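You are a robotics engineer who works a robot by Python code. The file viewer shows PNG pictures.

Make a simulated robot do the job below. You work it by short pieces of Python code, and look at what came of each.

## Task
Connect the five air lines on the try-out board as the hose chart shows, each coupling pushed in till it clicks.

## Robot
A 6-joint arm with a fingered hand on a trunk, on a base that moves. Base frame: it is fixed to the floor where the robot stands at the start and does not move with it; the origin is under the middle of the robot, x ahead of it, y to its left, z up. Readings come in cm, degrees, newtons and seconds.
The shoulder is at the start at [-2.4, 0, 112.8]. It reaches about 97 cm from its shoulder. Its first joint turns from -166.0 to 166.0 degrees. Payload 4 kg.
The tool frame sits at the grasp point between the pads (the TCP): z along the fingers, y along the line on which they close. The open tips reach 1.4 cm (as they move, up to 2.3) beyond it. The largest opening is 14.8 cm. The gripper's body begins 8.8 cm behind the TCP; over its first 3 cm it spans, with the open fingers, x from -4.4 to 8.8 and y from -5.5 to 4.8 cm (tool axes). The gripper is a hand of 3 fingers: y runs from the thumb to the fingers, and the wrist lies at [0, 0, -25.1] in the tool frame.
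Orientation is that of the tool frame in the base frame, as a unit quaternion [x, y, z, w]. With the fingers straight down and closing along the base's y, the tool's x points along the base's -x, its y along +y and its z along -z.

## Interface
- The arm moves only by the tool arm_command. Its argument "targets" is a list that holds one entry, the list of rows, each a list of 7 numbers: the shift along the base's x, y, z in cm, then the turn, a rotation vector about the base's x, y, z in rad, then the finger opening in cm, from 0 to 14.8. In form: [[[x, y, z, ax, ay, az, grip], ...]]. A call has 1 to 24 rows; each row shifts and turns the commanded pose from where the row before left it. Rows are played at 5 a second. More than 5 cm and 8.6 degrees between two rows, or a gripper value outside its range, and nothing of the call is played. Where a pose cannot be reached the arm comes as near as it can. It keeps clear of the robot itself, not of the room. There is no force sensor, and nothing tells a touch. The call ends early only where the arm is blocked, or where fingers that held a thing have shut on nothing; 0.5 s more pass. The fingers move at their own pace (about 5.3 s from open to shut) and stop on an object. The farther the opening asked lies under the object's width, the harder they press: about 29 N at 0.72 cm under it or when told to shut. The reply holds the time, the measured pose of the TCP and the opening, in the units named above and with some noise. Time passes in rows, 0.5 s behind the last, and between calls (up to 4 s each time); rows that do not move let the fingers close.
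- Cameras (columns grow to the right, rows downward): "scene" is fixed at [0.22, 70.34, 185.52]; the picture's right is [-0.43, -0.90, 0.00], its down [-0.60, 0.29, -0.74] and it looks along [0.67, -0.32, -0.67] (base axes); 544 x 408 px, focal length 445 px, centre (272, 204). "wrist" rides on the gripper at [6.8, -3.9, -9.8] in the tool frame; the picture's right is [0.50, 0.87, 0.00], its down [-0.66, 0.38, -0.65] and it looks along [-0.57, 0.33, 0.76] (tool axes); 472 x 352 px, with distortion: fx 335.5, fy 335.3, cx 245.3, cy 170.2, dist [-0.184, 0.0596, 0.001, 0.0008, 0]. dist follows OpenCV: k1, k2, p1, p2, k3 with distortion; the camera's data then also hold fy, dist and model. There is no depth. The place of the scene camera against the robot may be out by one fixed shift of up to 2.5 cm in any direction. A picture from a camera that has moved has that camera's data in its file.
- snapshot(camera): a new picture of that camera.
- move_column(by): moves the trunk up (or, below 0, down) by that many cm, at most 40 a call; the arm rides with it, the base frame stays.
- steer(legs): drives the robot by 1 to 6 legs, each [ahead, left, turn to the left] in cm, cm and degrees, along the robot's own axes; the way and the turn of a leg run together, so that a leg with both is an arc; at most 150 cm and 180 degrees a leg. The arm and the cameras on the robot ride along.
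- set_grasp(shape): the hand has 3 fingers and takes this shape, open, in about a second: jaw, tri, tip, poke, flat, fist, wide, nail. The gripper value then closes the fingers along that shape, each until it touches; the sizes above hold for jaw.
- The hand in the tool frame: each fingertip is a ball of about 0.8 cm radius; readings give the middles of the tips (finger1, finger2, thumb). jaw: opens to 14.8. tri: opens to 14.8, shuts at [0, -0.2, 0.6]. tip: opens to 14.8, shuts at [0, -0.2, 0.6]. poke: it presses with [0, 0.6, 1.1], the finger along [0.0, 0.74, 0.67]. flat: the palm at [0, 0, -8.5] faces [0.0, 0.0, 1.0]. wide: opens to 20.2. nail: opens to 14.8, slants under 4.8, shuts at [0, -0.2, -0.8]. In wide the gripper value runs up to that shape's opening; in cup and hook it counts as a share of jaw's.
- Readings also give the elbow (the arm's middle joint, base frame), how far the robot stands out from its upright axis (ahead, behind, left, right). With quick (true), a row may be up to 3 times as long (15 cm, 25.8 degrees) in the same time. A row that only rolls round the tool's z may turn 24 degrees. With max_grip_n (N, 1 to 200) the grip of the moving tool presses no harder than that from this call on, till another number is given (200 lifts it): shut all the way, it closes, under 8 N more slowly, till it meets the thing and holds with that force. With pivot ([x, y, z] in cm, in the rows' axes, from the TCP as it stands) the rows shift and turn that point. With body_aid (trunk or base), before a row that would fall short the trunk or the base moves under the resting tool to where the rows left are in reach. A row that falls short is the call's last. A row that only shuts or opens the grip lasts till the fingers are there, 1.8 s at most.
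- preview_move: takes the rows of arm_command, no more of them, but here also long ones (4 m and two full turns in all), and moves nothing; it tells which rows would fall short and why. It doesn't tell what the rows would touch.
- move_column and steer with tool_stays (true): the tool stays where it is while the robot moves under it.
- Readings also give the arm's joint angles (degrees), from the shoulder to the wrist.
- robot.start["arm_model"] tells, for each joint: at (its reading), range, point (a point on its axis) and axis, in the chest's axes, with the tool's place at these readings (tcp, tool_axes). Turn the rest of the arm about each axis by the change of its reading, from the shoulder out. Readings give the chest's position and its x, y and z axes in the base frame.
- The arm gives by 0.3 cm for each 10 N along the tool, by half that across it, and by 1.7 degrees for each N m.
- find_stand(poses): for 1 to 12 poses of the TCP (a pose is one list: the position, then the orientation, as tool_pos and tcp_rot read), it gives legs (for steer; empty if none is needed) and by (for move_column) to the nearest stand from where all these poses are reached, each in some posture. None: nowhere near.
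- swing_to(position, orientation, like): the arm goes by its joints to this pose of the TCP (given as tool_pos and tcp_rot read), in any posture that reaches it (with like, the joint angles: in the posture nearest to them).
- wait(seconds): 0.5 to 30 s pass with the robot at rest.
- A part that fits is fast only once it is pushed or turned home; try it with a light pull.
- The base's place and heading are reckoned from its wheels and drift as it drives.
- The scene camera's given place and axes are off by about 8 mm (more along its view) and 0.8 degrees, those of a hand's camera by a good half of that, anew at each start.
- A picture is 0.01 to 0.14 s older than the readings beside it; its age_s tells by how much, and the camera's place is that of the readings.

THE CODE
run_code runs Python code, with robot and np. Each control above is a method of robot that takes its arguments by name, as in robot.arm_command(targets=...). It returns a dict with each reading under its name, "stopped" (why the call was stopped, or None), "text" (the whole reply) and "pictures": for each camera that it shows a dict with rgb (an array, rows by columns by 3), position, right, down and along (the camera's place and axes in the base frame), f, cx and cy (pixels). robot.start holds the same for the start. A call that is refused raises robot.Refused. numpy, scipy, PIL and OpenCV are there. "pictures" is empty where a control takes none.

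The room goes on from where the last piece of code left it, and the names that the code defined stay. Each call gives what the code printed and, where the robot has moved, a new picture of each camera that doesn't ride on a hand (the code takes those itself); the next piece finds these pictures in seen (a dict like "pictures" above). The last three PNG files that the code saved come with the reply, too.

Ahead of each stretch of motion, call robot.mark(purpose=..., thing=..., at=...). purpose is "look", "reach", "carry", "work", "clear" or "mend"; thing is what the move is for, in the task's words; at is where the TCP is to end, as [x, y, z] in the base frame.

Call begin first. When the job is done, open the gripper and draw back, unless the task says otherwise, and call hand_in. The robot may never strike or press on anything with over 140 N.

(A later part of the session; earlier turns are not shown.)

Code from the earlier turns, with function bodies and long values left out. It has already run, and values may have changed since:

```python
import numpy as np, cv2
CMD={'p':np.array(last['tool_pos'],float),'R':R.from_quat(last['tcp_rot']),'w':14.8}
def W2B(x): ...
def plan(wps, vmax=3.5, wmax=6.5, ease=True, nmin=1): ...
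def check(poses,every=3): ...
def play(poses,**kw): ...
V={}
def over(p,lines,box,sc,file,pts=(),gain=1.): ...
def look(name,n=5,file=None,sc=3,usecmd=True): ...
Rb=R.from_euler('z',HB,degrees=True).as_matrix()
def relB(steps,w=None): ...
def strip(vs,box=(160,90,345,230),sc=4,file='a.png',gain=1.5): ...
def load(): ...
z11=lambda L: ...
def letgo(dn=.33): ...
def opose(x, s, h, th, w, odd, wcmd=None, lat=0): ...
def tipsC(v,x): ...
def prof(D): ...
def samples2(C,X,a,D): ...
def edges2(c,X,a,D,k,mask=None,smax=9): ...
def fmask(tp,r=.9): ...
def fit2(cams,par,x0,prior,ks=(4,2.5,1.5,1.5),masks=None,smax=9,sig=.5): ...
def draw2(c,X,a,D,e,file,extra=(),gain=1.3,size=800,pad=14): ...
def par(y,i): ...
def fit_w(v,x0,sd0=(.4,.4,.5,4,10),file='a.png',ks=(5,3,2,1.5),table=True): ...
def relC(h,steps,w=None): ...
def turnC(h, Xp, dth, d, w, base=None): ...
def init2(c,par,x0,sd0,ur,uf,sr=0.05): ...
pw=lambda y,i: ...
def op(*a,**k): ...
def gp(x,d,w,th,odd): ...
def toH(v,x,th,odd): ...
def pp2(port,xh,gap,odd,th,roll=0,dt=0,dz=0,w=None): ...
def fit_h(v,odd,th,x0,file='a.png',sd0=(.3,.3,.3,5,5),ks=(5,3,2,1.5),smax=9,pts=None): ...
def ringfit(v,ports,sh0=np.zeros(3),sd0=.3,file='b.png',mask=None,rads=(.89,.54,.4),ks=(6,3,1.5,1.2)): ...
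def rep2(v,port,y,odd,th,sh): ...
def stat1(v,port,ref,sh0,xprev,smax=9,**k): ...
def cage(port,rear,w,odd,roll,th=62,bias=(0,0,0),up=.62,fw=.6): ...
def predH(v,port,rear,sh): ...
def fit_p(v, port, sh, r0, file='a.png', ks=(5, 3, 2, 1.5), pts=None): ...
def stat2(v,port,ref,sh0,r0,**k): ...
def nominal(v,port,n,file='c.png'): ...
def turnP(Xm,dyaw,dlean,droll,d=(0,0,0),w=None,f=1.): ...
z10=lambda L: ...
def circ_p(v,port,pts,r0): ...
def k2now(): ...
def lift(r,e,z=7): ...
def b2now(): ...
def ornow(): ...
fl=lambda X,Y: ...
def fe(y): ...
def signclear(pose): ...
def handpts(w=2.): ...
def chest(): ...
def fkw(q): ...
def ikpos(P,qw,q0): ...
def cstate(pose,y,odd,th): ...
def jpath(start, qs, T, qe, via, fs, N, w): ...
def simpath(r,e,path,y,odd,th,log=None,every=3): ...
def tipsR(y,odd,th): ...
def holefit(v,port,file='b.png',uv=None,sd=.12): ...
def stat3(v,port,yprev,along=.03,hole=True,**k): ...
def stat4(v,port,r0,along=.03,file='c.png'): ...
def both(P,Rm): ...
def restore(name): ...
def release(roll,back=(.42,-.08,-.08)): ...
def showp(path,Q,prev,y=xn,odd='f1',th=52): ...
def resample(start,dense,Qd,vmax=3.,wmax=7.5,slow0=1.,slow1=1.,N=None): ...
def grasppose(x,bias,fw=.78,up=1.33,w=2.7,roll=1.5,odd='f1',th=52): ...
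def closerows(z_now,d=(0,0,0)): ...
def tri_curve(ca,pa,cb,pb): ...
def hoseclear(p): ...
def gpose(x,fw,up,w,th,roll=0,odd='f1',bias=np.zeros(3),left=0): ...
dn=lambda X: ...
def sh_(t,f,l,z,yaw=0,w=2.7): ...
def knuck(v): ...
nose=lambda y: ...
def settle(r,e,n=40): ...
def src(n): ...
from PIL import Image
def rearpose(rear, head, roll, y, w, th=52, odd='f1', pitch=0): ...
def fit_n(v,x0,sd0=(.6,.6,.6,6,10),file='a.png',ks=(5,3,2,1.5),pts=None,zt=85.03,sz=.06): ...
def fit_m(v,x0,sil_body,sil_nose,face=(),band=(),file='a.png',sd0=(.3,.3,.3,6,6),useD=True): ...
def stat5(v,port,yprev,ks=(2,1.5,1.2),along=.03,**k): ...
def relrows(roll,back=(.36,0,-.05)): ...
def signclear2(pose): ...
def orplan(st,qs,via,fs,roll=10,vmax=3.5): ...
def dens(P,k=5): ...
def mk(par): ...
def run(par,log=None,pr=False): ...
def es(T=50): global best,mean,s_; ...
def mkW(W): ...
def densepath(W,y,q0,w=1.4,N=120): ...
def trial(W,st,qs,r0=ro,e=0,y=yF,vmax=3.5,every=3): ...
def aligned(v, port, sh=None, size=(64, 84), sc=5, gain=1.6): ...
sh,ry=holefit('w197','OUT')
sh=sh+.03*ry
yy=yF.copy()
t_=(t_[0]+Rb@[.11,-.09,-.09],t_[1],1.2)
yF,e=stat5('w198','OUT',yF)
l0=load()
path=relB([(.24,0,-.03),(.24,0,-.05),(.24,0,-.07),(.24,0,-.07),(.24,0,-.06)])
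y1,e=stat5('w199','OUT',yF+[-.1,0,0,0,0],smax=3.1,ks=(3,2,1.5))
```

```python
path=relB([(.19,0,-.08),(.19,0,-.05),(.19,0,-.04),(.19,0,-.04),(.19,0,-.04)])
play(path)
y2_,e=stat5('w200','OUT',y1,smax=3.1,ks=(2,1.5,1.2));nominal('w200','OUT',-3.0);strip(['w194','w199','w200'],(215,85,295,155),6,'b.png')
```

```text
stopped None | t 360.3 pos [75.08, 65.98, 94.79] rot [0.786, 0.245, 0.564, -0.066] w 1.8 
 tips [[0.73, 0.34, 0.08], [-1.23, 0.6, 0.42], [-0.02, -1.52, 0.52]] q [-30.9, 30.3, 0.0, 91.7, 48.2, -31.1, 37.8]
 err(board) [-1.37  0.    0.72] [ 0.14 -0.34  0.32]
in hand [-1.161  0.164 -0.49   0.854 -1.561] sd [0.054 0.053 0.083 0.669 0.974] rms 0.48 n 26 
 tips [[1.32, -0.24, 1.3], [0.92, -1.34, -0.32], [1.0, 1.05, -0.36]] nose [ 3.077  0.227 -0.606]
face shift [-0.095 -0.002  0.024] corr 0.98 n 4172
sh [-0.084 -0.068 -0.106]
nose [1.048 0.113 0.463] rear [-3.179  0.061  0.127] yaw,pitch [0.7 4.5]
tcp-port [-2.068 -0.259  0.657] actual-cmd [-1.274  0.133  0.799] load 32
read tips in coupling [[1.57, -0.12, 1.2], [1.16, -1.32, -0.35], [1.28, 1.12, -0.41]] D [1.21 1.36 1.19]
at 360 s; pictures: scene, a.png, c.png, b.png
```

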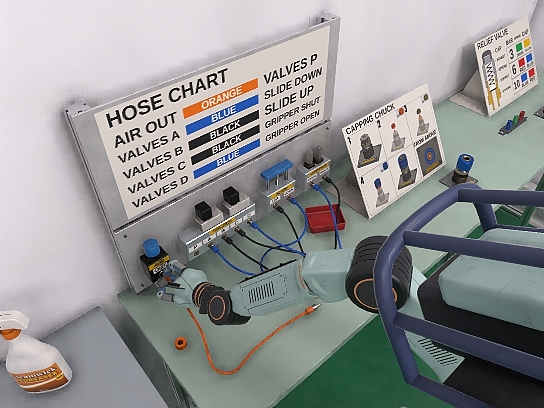

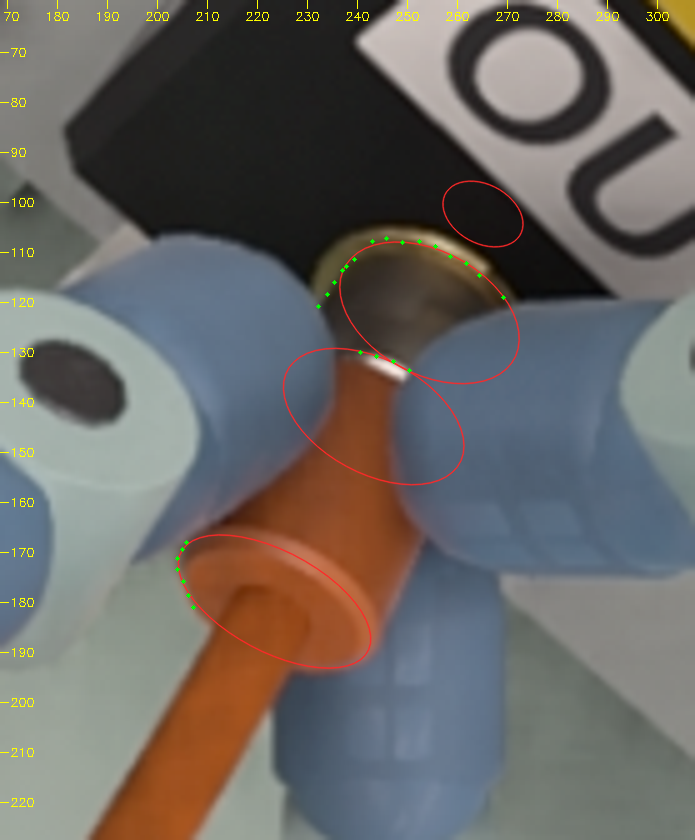

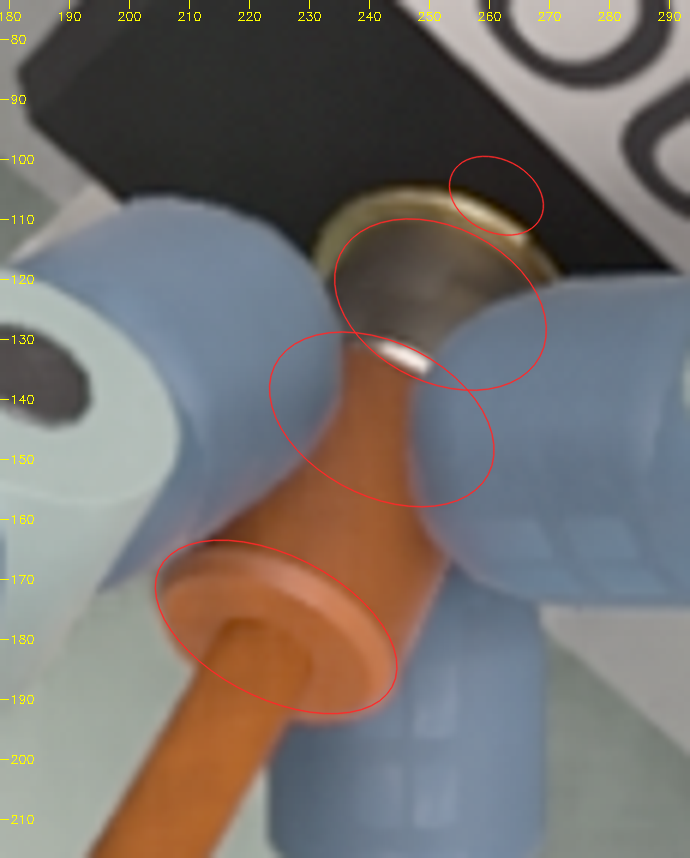

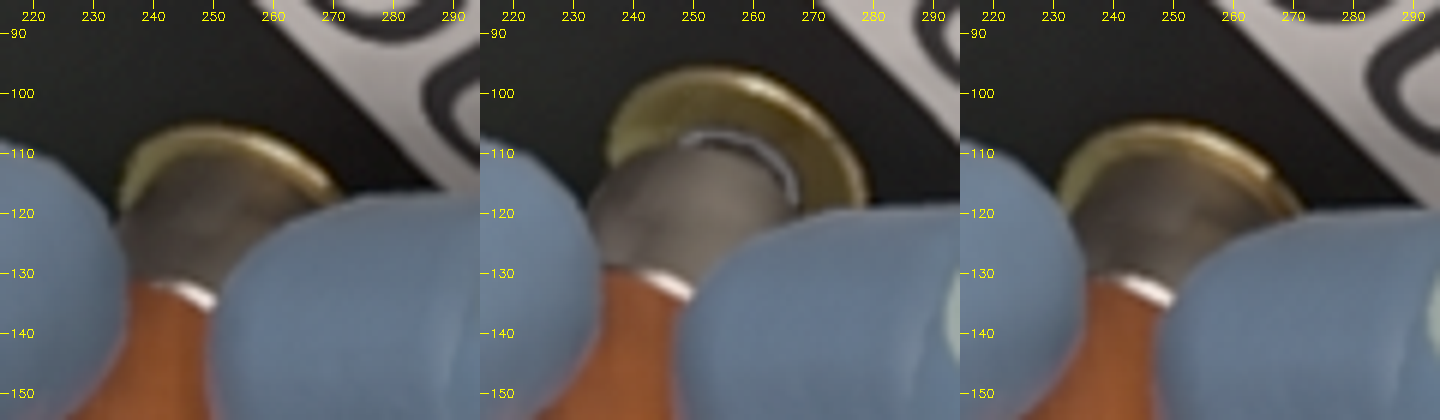

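```python
play(relB([(0,0,-.1),(0,0,-.1)]))
y2_,e=stat5('w201','OUT',y1,smax=3.1,ks=(2,1.5,1.2));nominal('w201','OUT',-3.0);strip(['w194','w200','w201'],(215,85,295,155),6,'b.png')
```

```text
stopped None | t 360.8 pos [75.08, 65.99, 94.78] rot [0.786, 0.245, 0.564, -0.066] w 1.81 
 tips [[0.73, 0.34, 0.08], [-1.23, 0.6, 0.42], [-0.02, -1.52, 0.52]] q [-31.0, 30.3, 0.0, 91.7, 48.1, -31.2, 37.9]
 err(board) [-1.36  0.01  0.91] [ 0.14 -0.34  0.32]
in hand [-1.154  0.155 -0.465  0.684 -2.452] sd [0.061 0.06  0.093 0.701 1.024] rms 0.58 n 27 
 tips [[1.3, -0.23, 1.29], [0.93, -1.33, -0.33], [1.0, 1.06, -0.37]] nose [ 3.082  0.205 -0.646]
face shift [-0.098 -0.001  0.017] corr 0.98 n 4176
sh [-0.088 -0.067 -0.111]
nose [1.061 0.11  0.417] rear [-3.17   0.05   0.146] yaw,pitch [0.8 3.7]
tcp-port [-2.065 -0.253  0.653] actual-cmd [-1.27   0.139  0.996] load 33
read tips in coupling [[1.55, -0.1, 1.2], [1.17, -1.3, -0.36], [1.28, 1.14, -0.41]] D [1.21 1.35 1.21]
at 361 s; pictures: scene, a.png, c.png, b.png
```

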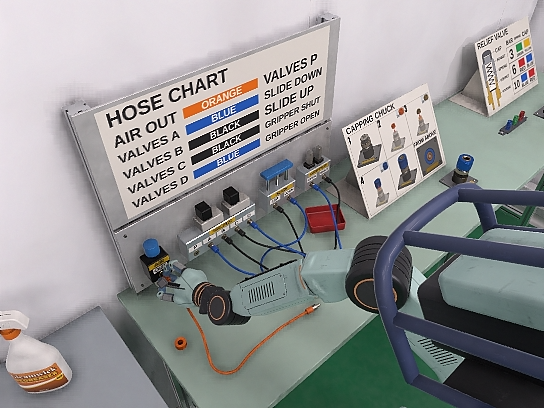

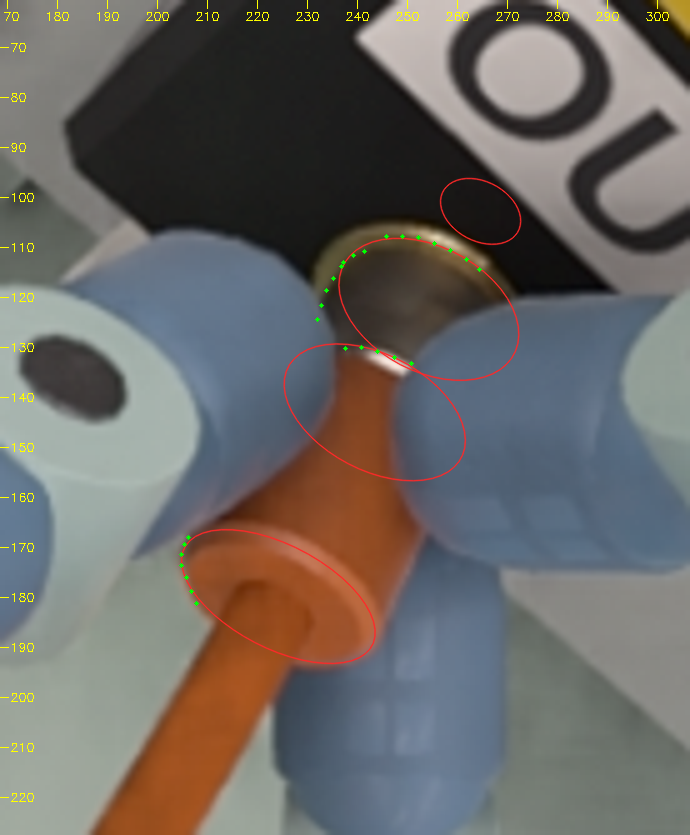

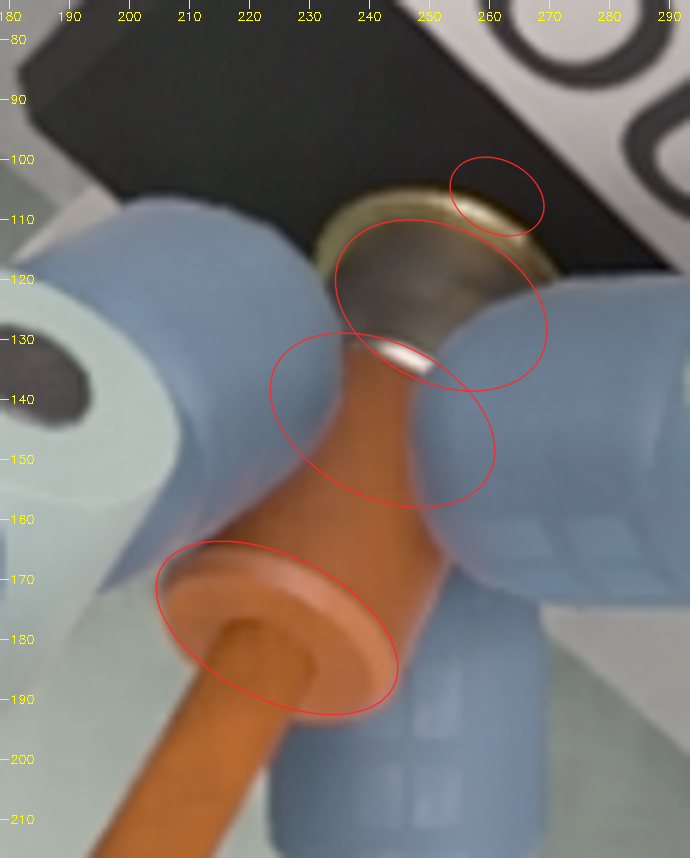

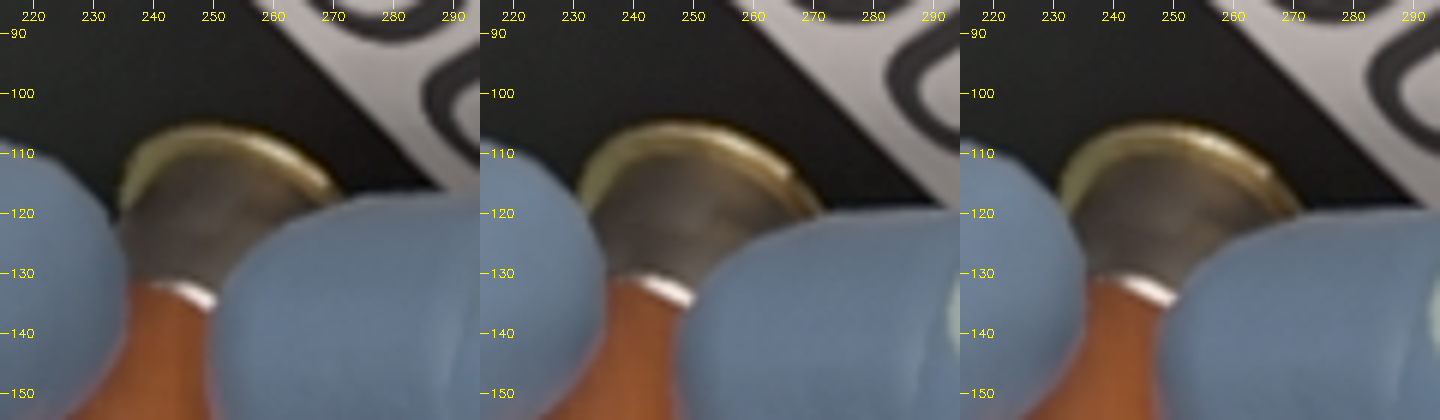

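```python
path=relB([(-.35,0,.26),(-.4,0,.2),(-.4,0,.17),(-.35,0,.15),(-.3,0,.12),(-.27,0,.1)])
robot.mark(purpose='work',thing='light pull on the coupling in AIR OUT',at=path[-1][0].round(1).tolist())
play(path)
y2_,e=stat5('w202','OUT',yF,smax=3.1,ks=(3,2,1.5));nominal('w202','OUT',-3.0);strip(['w195','w201','w202'],(215,85,295,155),6,'b.png')
```

```text
stopped None | t 362.5 pos [74.55, 65.83, 94.75] rot [0.788, 0.244, 0.561, -0.063] w 1.57 
 tips [[0.84, 0.39, 0.3], [-1.16, 0.8, 0.47], [-0.03, -1.45, 0.54]] q [-31.5, 29.0, 0.0, 93.6, 48.8, -32.0, 37.6]
 err(board) [ 0.15 -0.   -0.12] [-0.06  0.05  0.  ]
in hand [-0.919 -0.001 -0.435  3.305 -4.622] sd [0.128 0.11  0.157 0.801 1.127] rms 0.56 n 25 
 tips [[1.25, -0.04, 1.26], [0.8, -1.36, -0.2], [0.92, 1.14, -0.26]] nose [ 3.3    0.243 -0.777]
face shift [-0.02   0.011 -0.042] corr 0.99 n 4358
sh [-0.072 -0.031 -0.112]
nose [0.797 0.091 0.255] rear [-3.432 -0.181  0.108] yaw,pitch [3.7 2. ]
tcp-port [-2.558 -0.328  0.607] actual-cmd [ 0.307  0.064 -0.051] load -11
read tips in coupling [[1.52, -0.01, 1.24], [1.0, -1.33, -0.24], [1.15, 1.18, -0.39]] D [1.24 1.35 1.24]
at 362 s; pictures: scene, a.png, c.png, b.png
```

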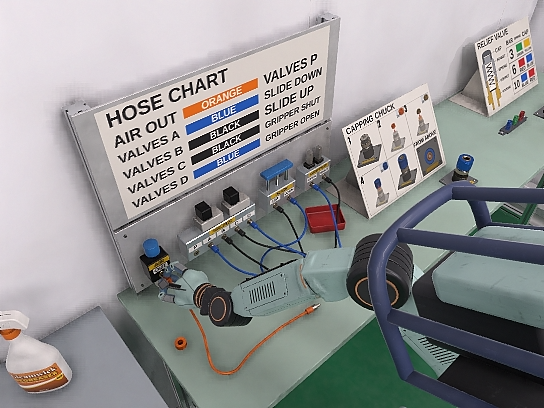

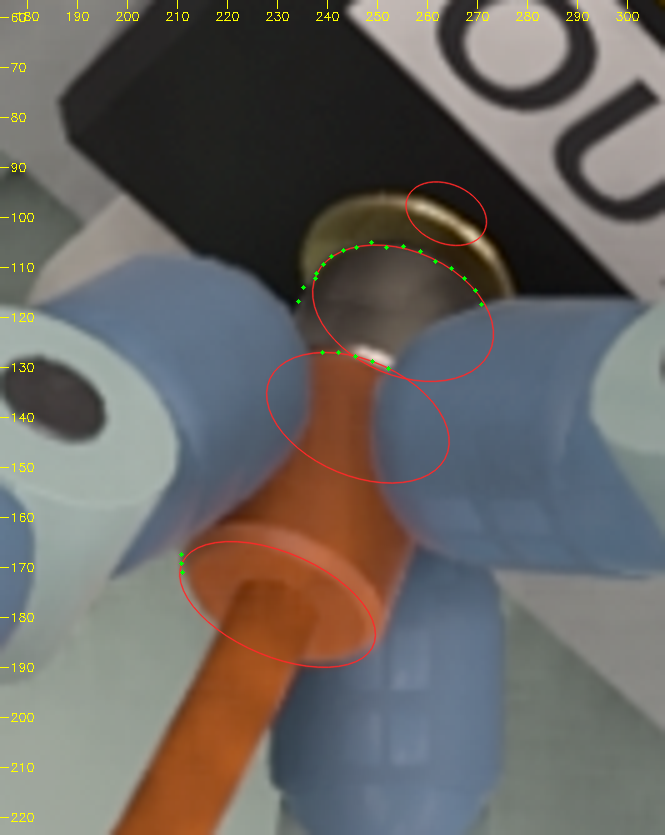

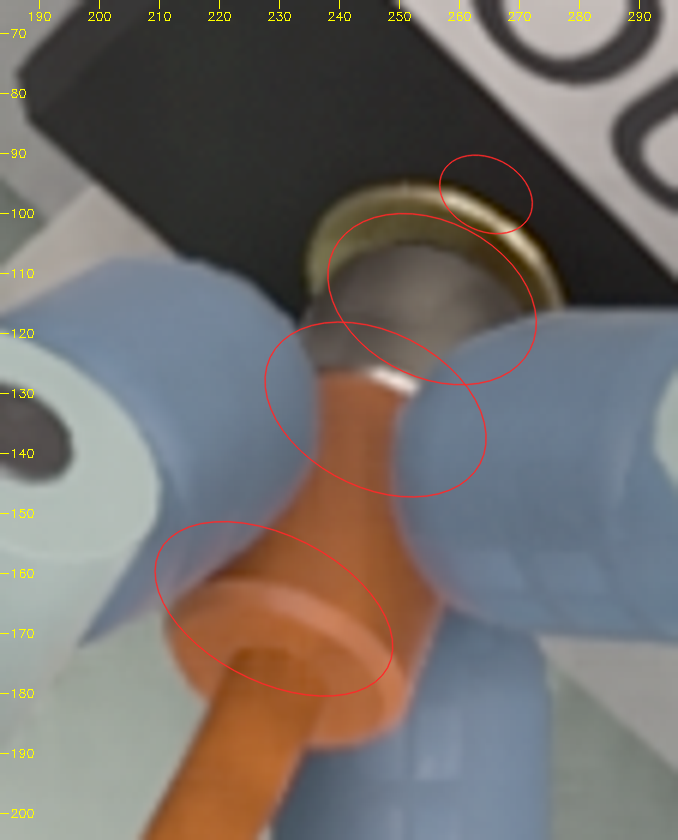

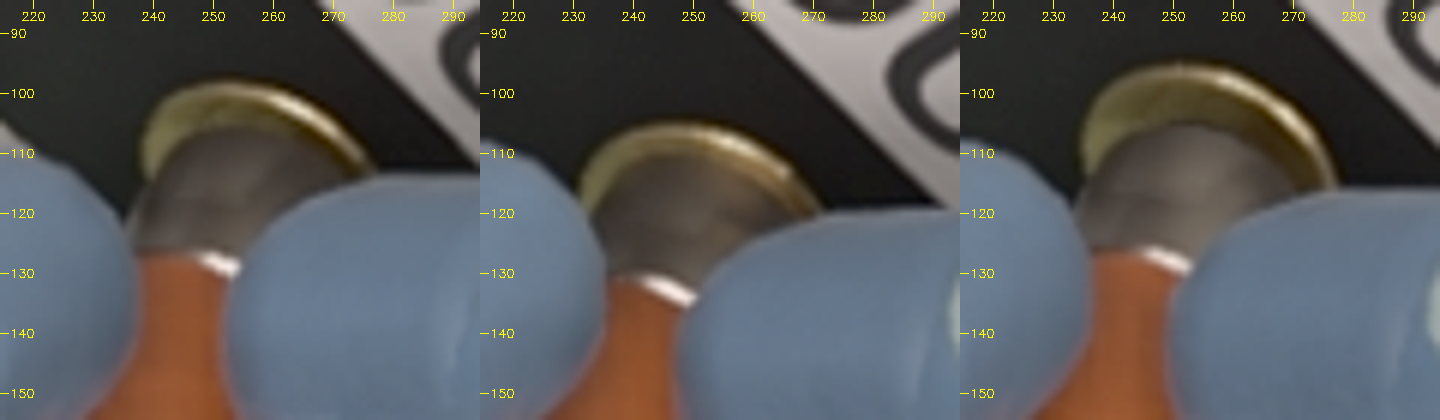

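```python
path=relB([(.22,.04,-.1),(.22,.04,-.1)])
play(path)
y2_,e=stat5('w203','OUT',yF,smax=3.1,ks=(3,2,1.5));nominal('w203','OUT',-3.0);strip(['w201','w202','w203'],(215,85,295,155),6,'b.png')
```

```text
stopped None | t 363.4 pos [74.48, 65.94, 94.73] rot [0.788, 0.244, 0.561, -0.064] w 1.56 
 tips [[0.71, 0.4, 0.19], [-1.23, 0.71, 0.5], [0.06, -1.43, 0.55]] q [-31.5, 29.2, 0.0, 93.3, 49.0, -31.8, 37.4]
 err(board) [-0.33  0.04  0.06] [0.03 0.06 0.07]
in hand [-0.771 -0.096 -0.725  2.319 -2.089] sd [0.065 0.063 0.098 0.738 1.083] rms 0.67 n 33 
 tips [[1.02, -0.0, 1.42], [0.58, -1.15, -0.08], [0.75, 1.32, -0.14]] nose [ 3.463  0.076 -0.88 ]
face shift [-0.119  0.055 -0.048] corr 0.99 n 4369
sh [-0.114 -0.009 -0.169]
nose [0.929 0.051 0.151] rear [-3.297 -0.103 -0.157] yaw,pitch [2.1 4.2]
tcp-port [-2.599 -0.246  0.632] actual-cmd [-0.174  0.067  0.174] load 0
read tips in coupling [[1.27, 0.05, 1.4], [0.84, -1.17, -0.11], [1.0, 1.32, -0.08]] D [1.4  1.17 1.33]
at 363 s; pictures: scene, a.png, c.png, b.png
```

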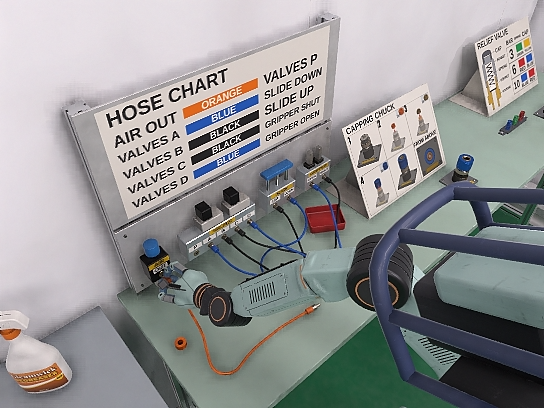

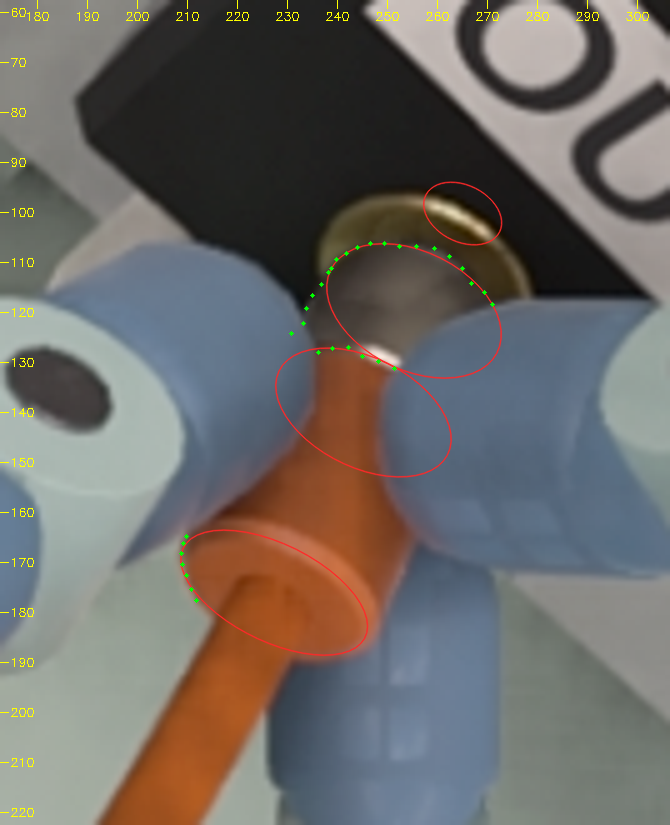

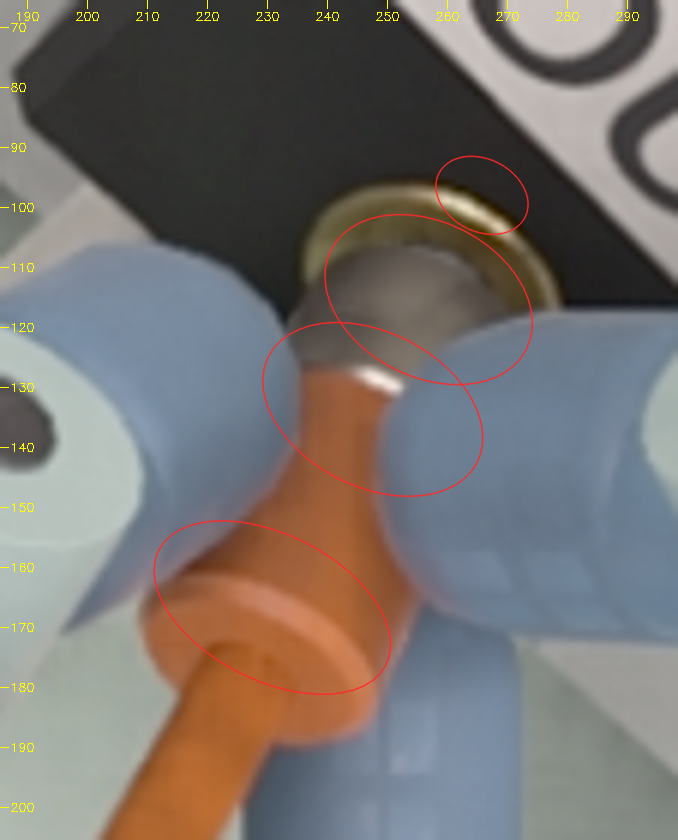

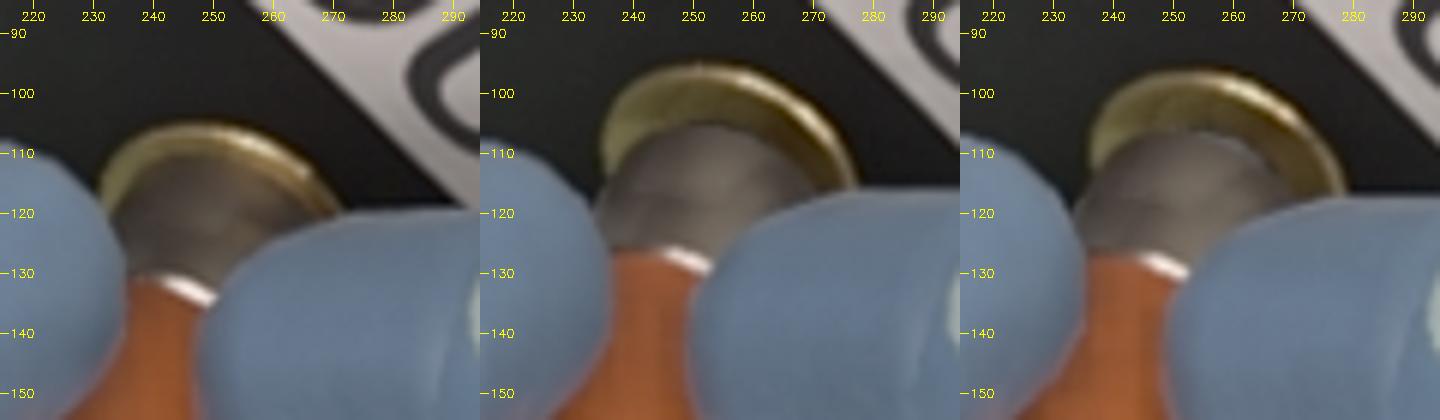

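```python
def pairimg(port,a,b,sc=5):
    # second picture shifted so that the brass rings agree
    A=aligned(a,port,size=(60,116),sc=sc).astype(np.float32);B=aligned(b,port,size=(60,116),sc=sc).astype(np.float32)
    f=lambda I:(I[...,0]+I[...,1])/2-I[...,2]
    T=f(A)[25:105,30:230];res=cv2.matchTemplate(f(B)[8:125,5:255],T,cv2.TM_CCOEFF_NORMED);_,_,_,l=cv2.minMaxLoc(res);dx,dy=l[0]+5-30,l[1]+8-25
    B=cv2.warpAffine(B,np.float32([[1,0,-dx],[0,1,-dy]]),B.shape[1::-1])
    e=cv2.Canny(cv2.GaussianBlur(A,(0,0),2).astype(np.uint8),10,22)>0;B2=B.copy();B2[e]=(0,255,0)
    return B2.astype(np.uint8)
prs=[('A','w97','w98'),('SHUT','w115','w117'),('C','w130','w131'),('D','w162','w163'),('OPEN','w176','w177'),('OUT','w191','w192'),('OUT','w194','w195'),('OUT','w191','w194')]
ims=[pairimg(*p_) for p_ in prs]
Image.fromarray(np.vstack([np.hstack(ims[:4]),np.hstack(ims[4:])])).save('a.png')
```

```text
at 363 s; pictures: a.png
```

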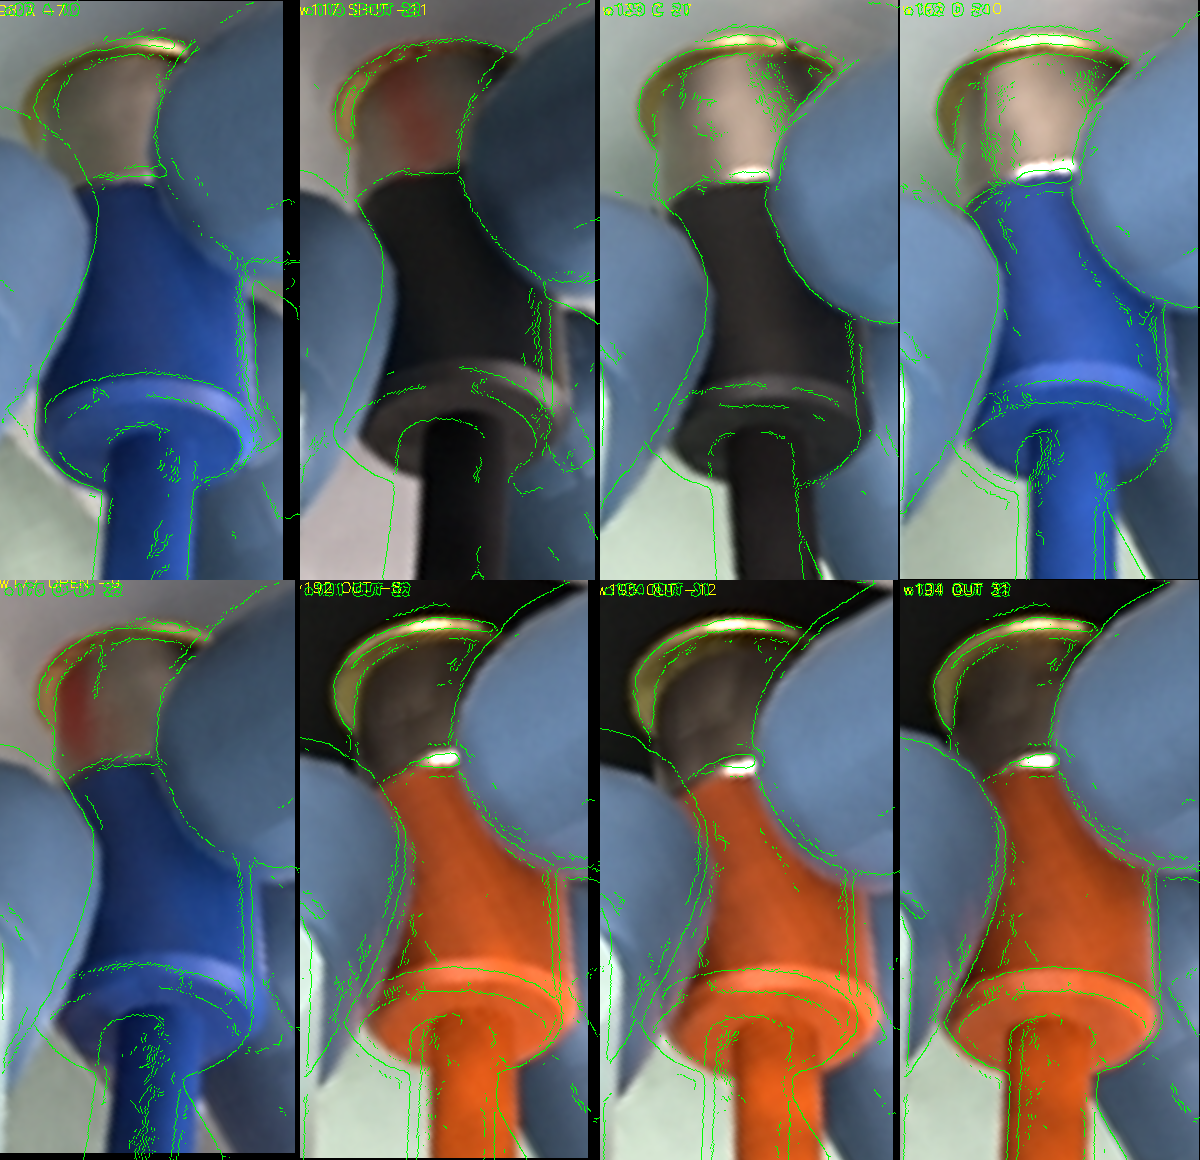

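```python
path=relB([(-.4,0,.08),(-.4,0,.05),(-.5,0,-.08),(-.6,0,-.08),(-.3,0,0)])
robot.mark(purpose='mend',thing='orange air line coupling freed by the pull at AIR OUT',at=path[-1][0].round(1).tolist())
play(path)
look('w204',usecmd=False)
yF=fit_h('w204','f1',62,yF,ks=(4,2.5,1.5,1.2));tipsR(yF,'f1',62)
sh,ry=holefit('w204','OUT',file=None);sh=sh+.03*ry;V['w204']['sh']=sh;rep2('w204','OUT',yF,'f1',62,sh);print(W2B(V['w204']['P']-CMD['p'])-sh,load())
```

```text
stopped None | t 364.7 pos [72.45, 65.17, 94.52] rot [0.789, 0.245, 0.56, -0.064] w 1.59 
 tips [[0.6, 0.53, 0.22], [-1.27, 0.54, 0.51], [0.06, -1.43, 0.55]] q [-32.8, 27.1, 0.0, 97.8, 48.0, -34.1, 39.5]
 err(board) [-0.29 -0.16 -0.12] [-0.03  0.23  0.14]
in hand [-0.926  0.11  -0.536 -1.409 -5.504] sd [0.055 0.047 0.077 0.317 0.517] rms 0.47 n 47 
 tips [[1.1, -0.26, 1.27], [0.76, -1.32, -0.28], [0.87, 1.16, -0.25]] nose [ 3.293  0.006 -0.942]
read tips in coupling [[1.38, -0.23, 1.26], [1.05, -1.19, -0.34], [1.1, 1.19, -0.2]] D [1.28 1.23 1.2 ]
hole px [275.7  83.2] shift [-0.12  -0.124 -0.108] ray [ 0.784 -0.236 -0.574]
nose [-1.416  0.04  -0.105] rear [-5.656  0.069 -0.076] yaw,pitch [-0.4 -0.4]
[-0.157  0.1    0.055] 0
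at 365 s; pictures: scene, a.png
```

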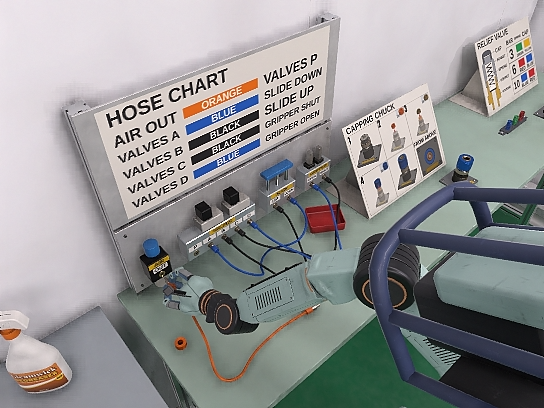

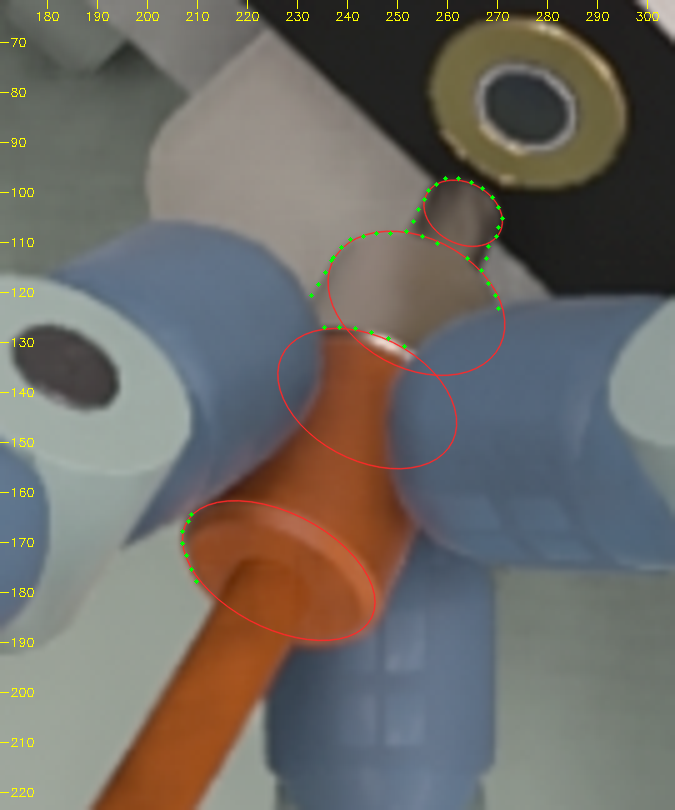

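```python
path=relB([(.4,-.04,.06),(.5,0,.02),(.4,0,0),(.3,0,0)])
robot.mark(purpose='work',thing='orange air line coupling into AIR OUT',at=(path[-1][0]+Rb@[1.1,0,0]).round(1).tolist())
play(path);l0=load();print(l0);assert l0<4
path=relB([(.24,0,-.03),(.24,0,-.06),(.24,0,-.09),(.24,0,-.09),(.24,0,-.08)])
play(path)
y1,e=stat5('w205','OUT',yF+[-.15,0,0,0,0],smax=3.1,ks=(3,2,1.5));nominal('w205','OUT',-3.5)
```

```text
stopped None | t 365.9 pos [74.01, 65.6, 94.78] rot [0.789, 0.245, 0.56, -0.064] w 1.55 
 tips [[0.71, 0.43, 0.21], [-1.27, 0.54, 0.51], [0.06, -1.43, 0.55]] q [-31.7, 28.4, 0.0, 94.8, 48.5, -32.3, 38.2]
 err(board) [-0.27 -0.12  0.06] [-0.03  0.23  0.14]
2
stopped None | t 367.4 pos [74.66, 65.96, 94.8] rot [0.787, 0.244, 0.563, -0.065] w 1.69 
 tips [[0.61, 0.39, 0.11], [-1.27, 0.54, 0.51], [0.03, -1.48, 0.48]] q [-31.3, 29.5, 0.0, 93.1, 48.3, -31.8, 38.0]
 err(board) [-0.75  0.05  0.43] [ 0.12 -0.19  0.14]
in hand [-1.164  0.219 -0.439 -1.138 -4.549] sd [0.066 0.057 0.099 0.586 0.976] rms 0.51 n 27 
 tips [[1.26, -0.34, 1.24], [0.98, -1.45, -0.4], [0.98, 0.97, -0.34]] nose [ 3.062  0.135 -0.775]
face shift [0.006 0.023 0.052] corr 1.0 n 4396
sh [-0.013 -0.031 -0.048]
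nose [0.559 0.059 0.203] rear [-3.68   0.088  0.134] yaw,pitch [-0.4  0.9]
tcp-port [-2.561 -0.27   0.595] actual-cmd [-0.736  0.082  0.438] load 16
read tips in coupling [[1.52, -0.22, 1.15], [1.29, -1.3, -0.43], [1.26, 1.1, -0.32]] D [1.17 1.37 1.15]
at 367 s; pictures: scene, a.png, c.png
```

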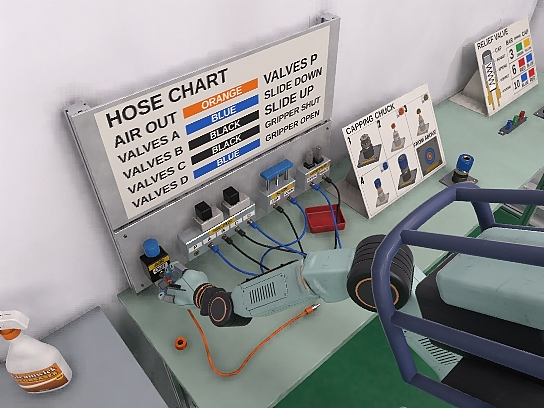

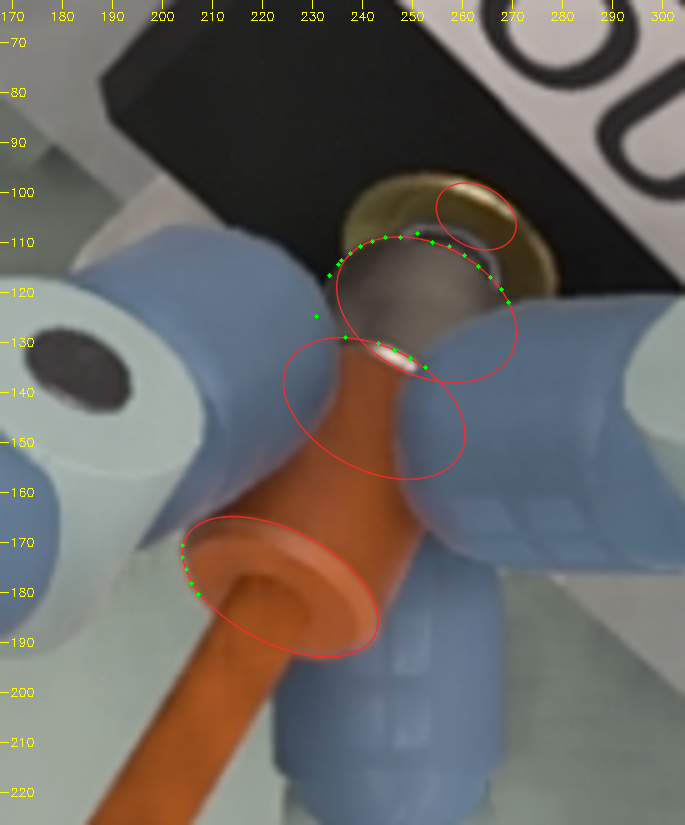

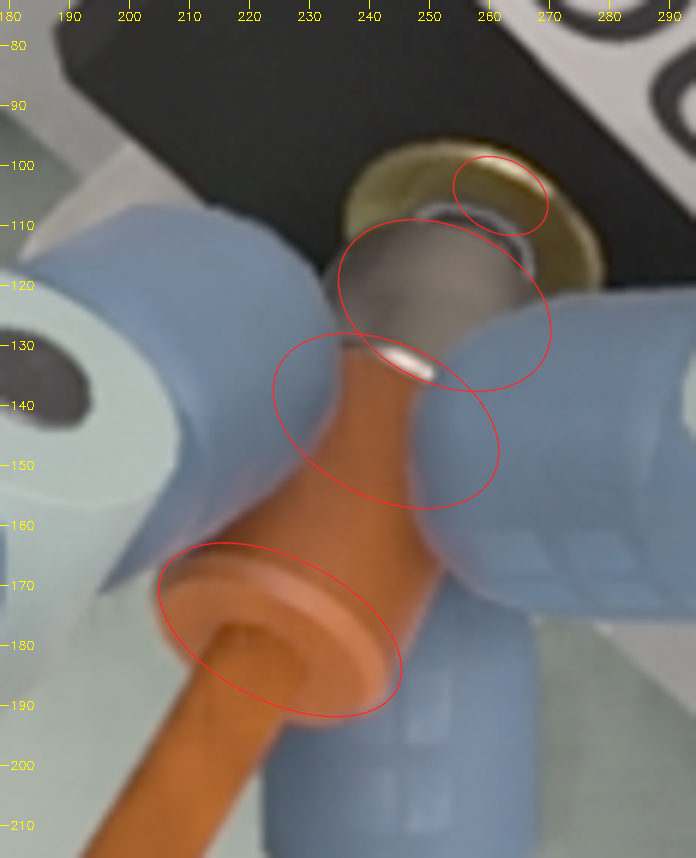

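```python
play(relB([(.2,0,-.07),(.2,0,-.05)]))
y2_,e=stat5('w206','OUT',y1,smax=3.1,ks=(2,1.5,1.2));strip(['w205','w206','w201'],(215,85,295,155),6,'b.png')
```

```text
stopped None | t 368.2 pos [74.98, 66.02, 94.81] rot [0.786, 0.244, 0.564, -0.065] w 1.76 
 tips [[0.66, 0.38, 0.22], [-1.22, 0.68, 0.42], [0.03, -1.48, 0.48]] q [-31.1, 29.9, 0.0, 92.3, 48.4, -31.5, 37.7]
 err(board) [-0.82  0.03  0.56] [ 0.11 -0.35  0.16]
in hand [-1.127  0.179 -0.445 -1.114 -5.675] sd [0.065 0.06  0.1   0.654 0.975] rms 0.43 n 26 
 tips [[1.23, -0.21, 1.26], [0.86, -1.36, -0.26], [0.96, 1.0, -0.3]] nose [ 3.091  0.097 -0.864]
face shift [-0.042 -0.007 -0.011] corr 0.97 n 4269
sh [-0.073 -0.057 -0.1  ]
nose [1.008 0.048 0.128] rear [-3.232  0.052  0.126] yaw,pitch [-0.1  0. ]
tcp-port [-2.151 -0.271  0.605] actual-cmd [-0.727  0.081  0.567] load 18
read tips in coupling [[1.57, -0.15, 1.18], [1.22, -1.35, -0.27], [1.23, 1.14, -0.29]] D [1.18 1.38 1.18]
at 368 s; pictures: scene, a.png, b.png
```

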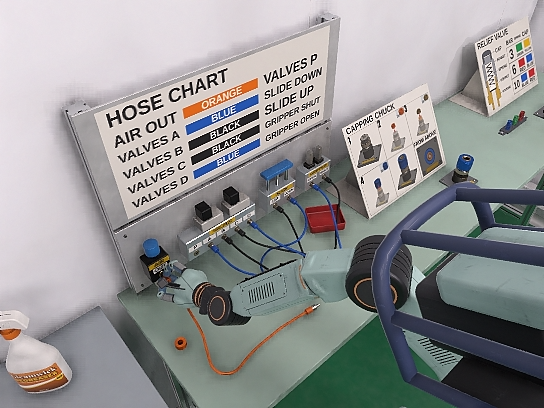

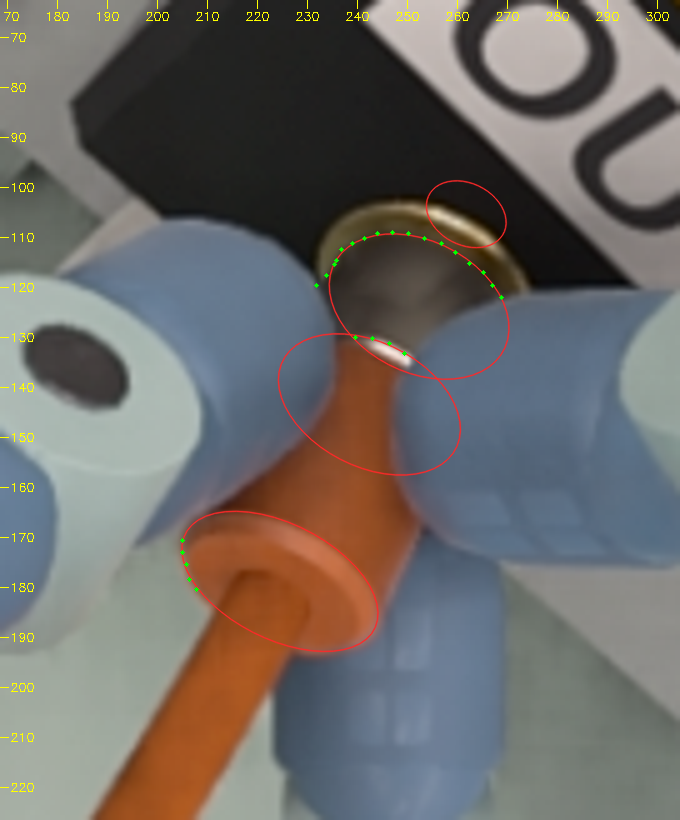

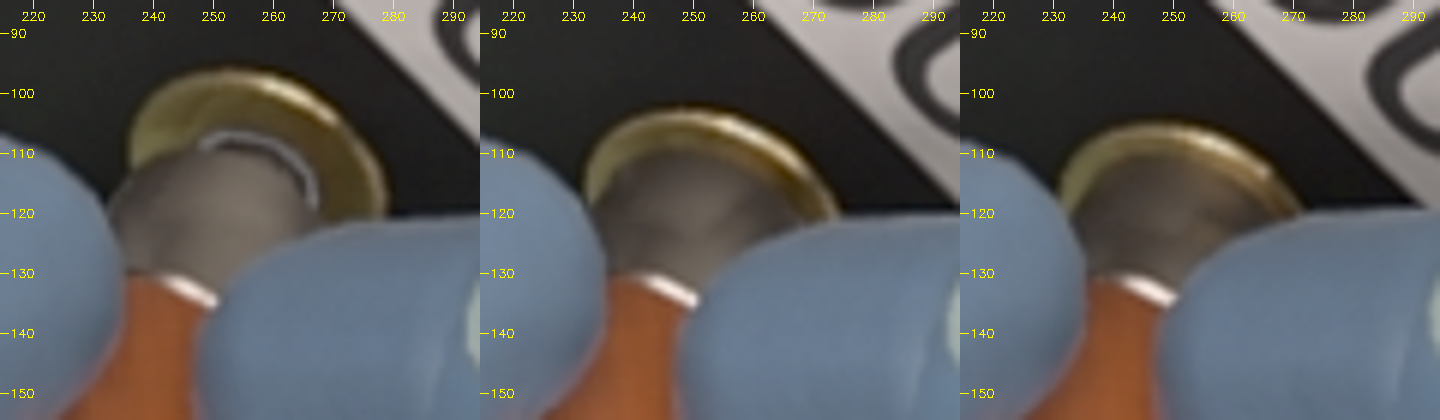

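```python
play(relB([(.22,0,-.07),(.22,0,-.08)]))
y2_,e=stat5('w207','OUT',y1,smax=3.1,ks=(2,1.5,1.2));strip(['w206','w207','w201'],(215,85,295,155),6,'b.png')
```

```text
stopped None | t 368.8 pos [75.18, 65.96, 94.95] rot [0.786, 0.244, 0.565, -0.065] w 1.74 
 tips [[0.56, 0.39, 0.15], [-1.22, 0.68, 0.42], [0.03, -1.48, 0.48]] q [-31.0, 30.2, 0.0, 91.9, 48.4, -31.3, 37.7]
 err(board) [-1.09 -0.09  0.85] [ 0.11 -0.45  0.16]
in hand [-1.163  0.141 -0.516  1.504 -0.66 ] sd [0.05  0.049 0.077 0.642 0.932] rms 0.44 n 26 
 tips [[1.33, -0.26, 1.17], [0.88, -1.38, -0.22], [1.02, 1.09, -0.29]] nose [ 3.075  0.252 -0.564]
face shift [-0.024 -0.093  0.048] corr 0.97 n 4218
sh [-0.053 -0.144 -0.044]
nose [1.072 0.112 0.483] rear [-3.147  0.046  0.063] yaw,pitch [0.9 5.7]
tcp-port [-2.04  -0.262  0.625] actual-cmd [-1.055  0.09   0.737] load 25
read tips in coupling [[1.6, -0.24, 1.06], [1.17, -1.37, -0.3], [1.29, 1.12, -0.33]] D [1.09 1.4  1.17]
at 369 s; pictures: scene, a.png, b.png
```

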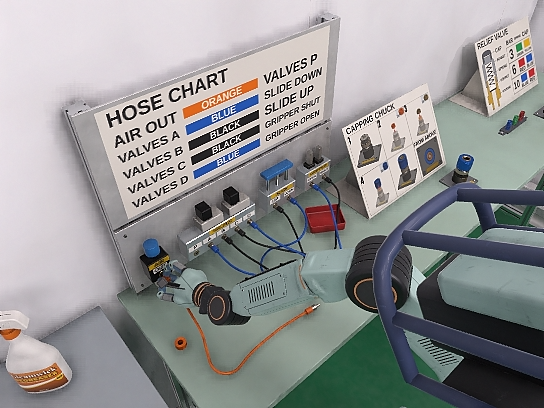

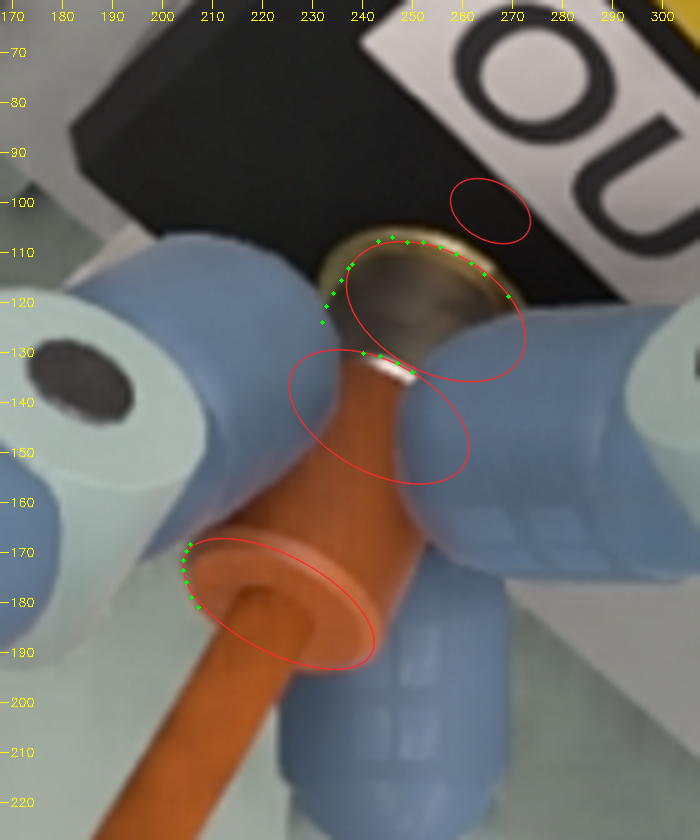

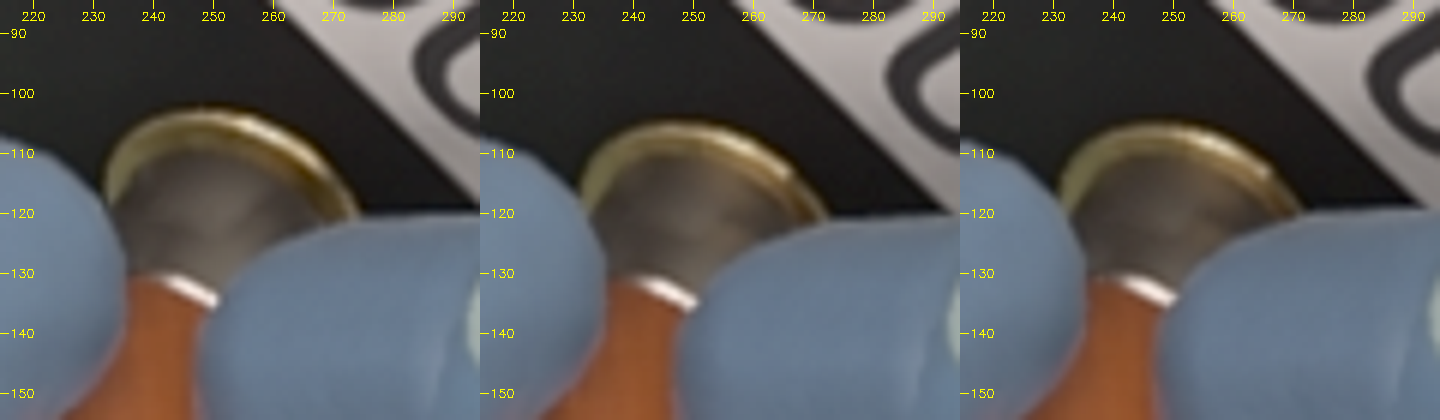

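```python
path=relB([(-.35,0,.2),(-.35,.01,.17),(-.3,.02,.13),(-.22,.02,.09),(-.2,.02,.07)])
robot.mark(purpose='work',thing='light pull on the coupling in AIR OUT',at=path[-1][0].round(1).tolist())
play(path)
y2_,e=stat5('w208','OUT',yF,smax=3.1,ks=(2,1.5,1.2));strip(['w207','w208'],(215,85,295,155),8,'b.png');Image.fromarray(pairimg('OUT','w207','w208')).save('a.png')
```

```text
stopped None | t 370.2 pos [74.9, 65.87, 94.76] rot [0.788, 0.243, 0.562, -0.064] w 1.68 
 tips [[0.7, 0.49, 0.19], [-1.13, 0.77, 0.28], [0.0, -1.51, 0.49]] q [-31.4, 29.4, 0.0, 92.8, 49.1, -31.7, 37.2]
 err(board) [ 0.04 -0.17  0.  ] [ 0.1  -0.05 -0.03]
in hand [-0.97   0.1   -0.348 -0.704 -7.767] sd [0.063 0.063 0.095 0.66  0.92 ] rms 0.34 n 22 
 tips [[1.07, -0.26, 1.21], [0.77, -1.28, -0.26], [0.79, 1.11, -0.3]] nose [ 3.231  0.048 -0.921]
face shift [-0.077 -0.127 -0.026] corr 0.98 n 4262
sh [-0.12  -0.173 -0.103]
nose [1.092 0.032 0.088] rear [-3.145 -0.026  0.244] yaw,pitch [ 0.8 -2.1]
tcp-port [-2.212 -0.245  0.635] actual-cmd [0.193 0.038 0.087] load -7
read tips in coupling [[1.39, -0.16, 1.21], [0.99, -1.32, -0.18], [1.1, 1.22, -0.4]] D [1.22 1.33 1.29]
at 370 s; pictures: scene, b.png, a.png
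```

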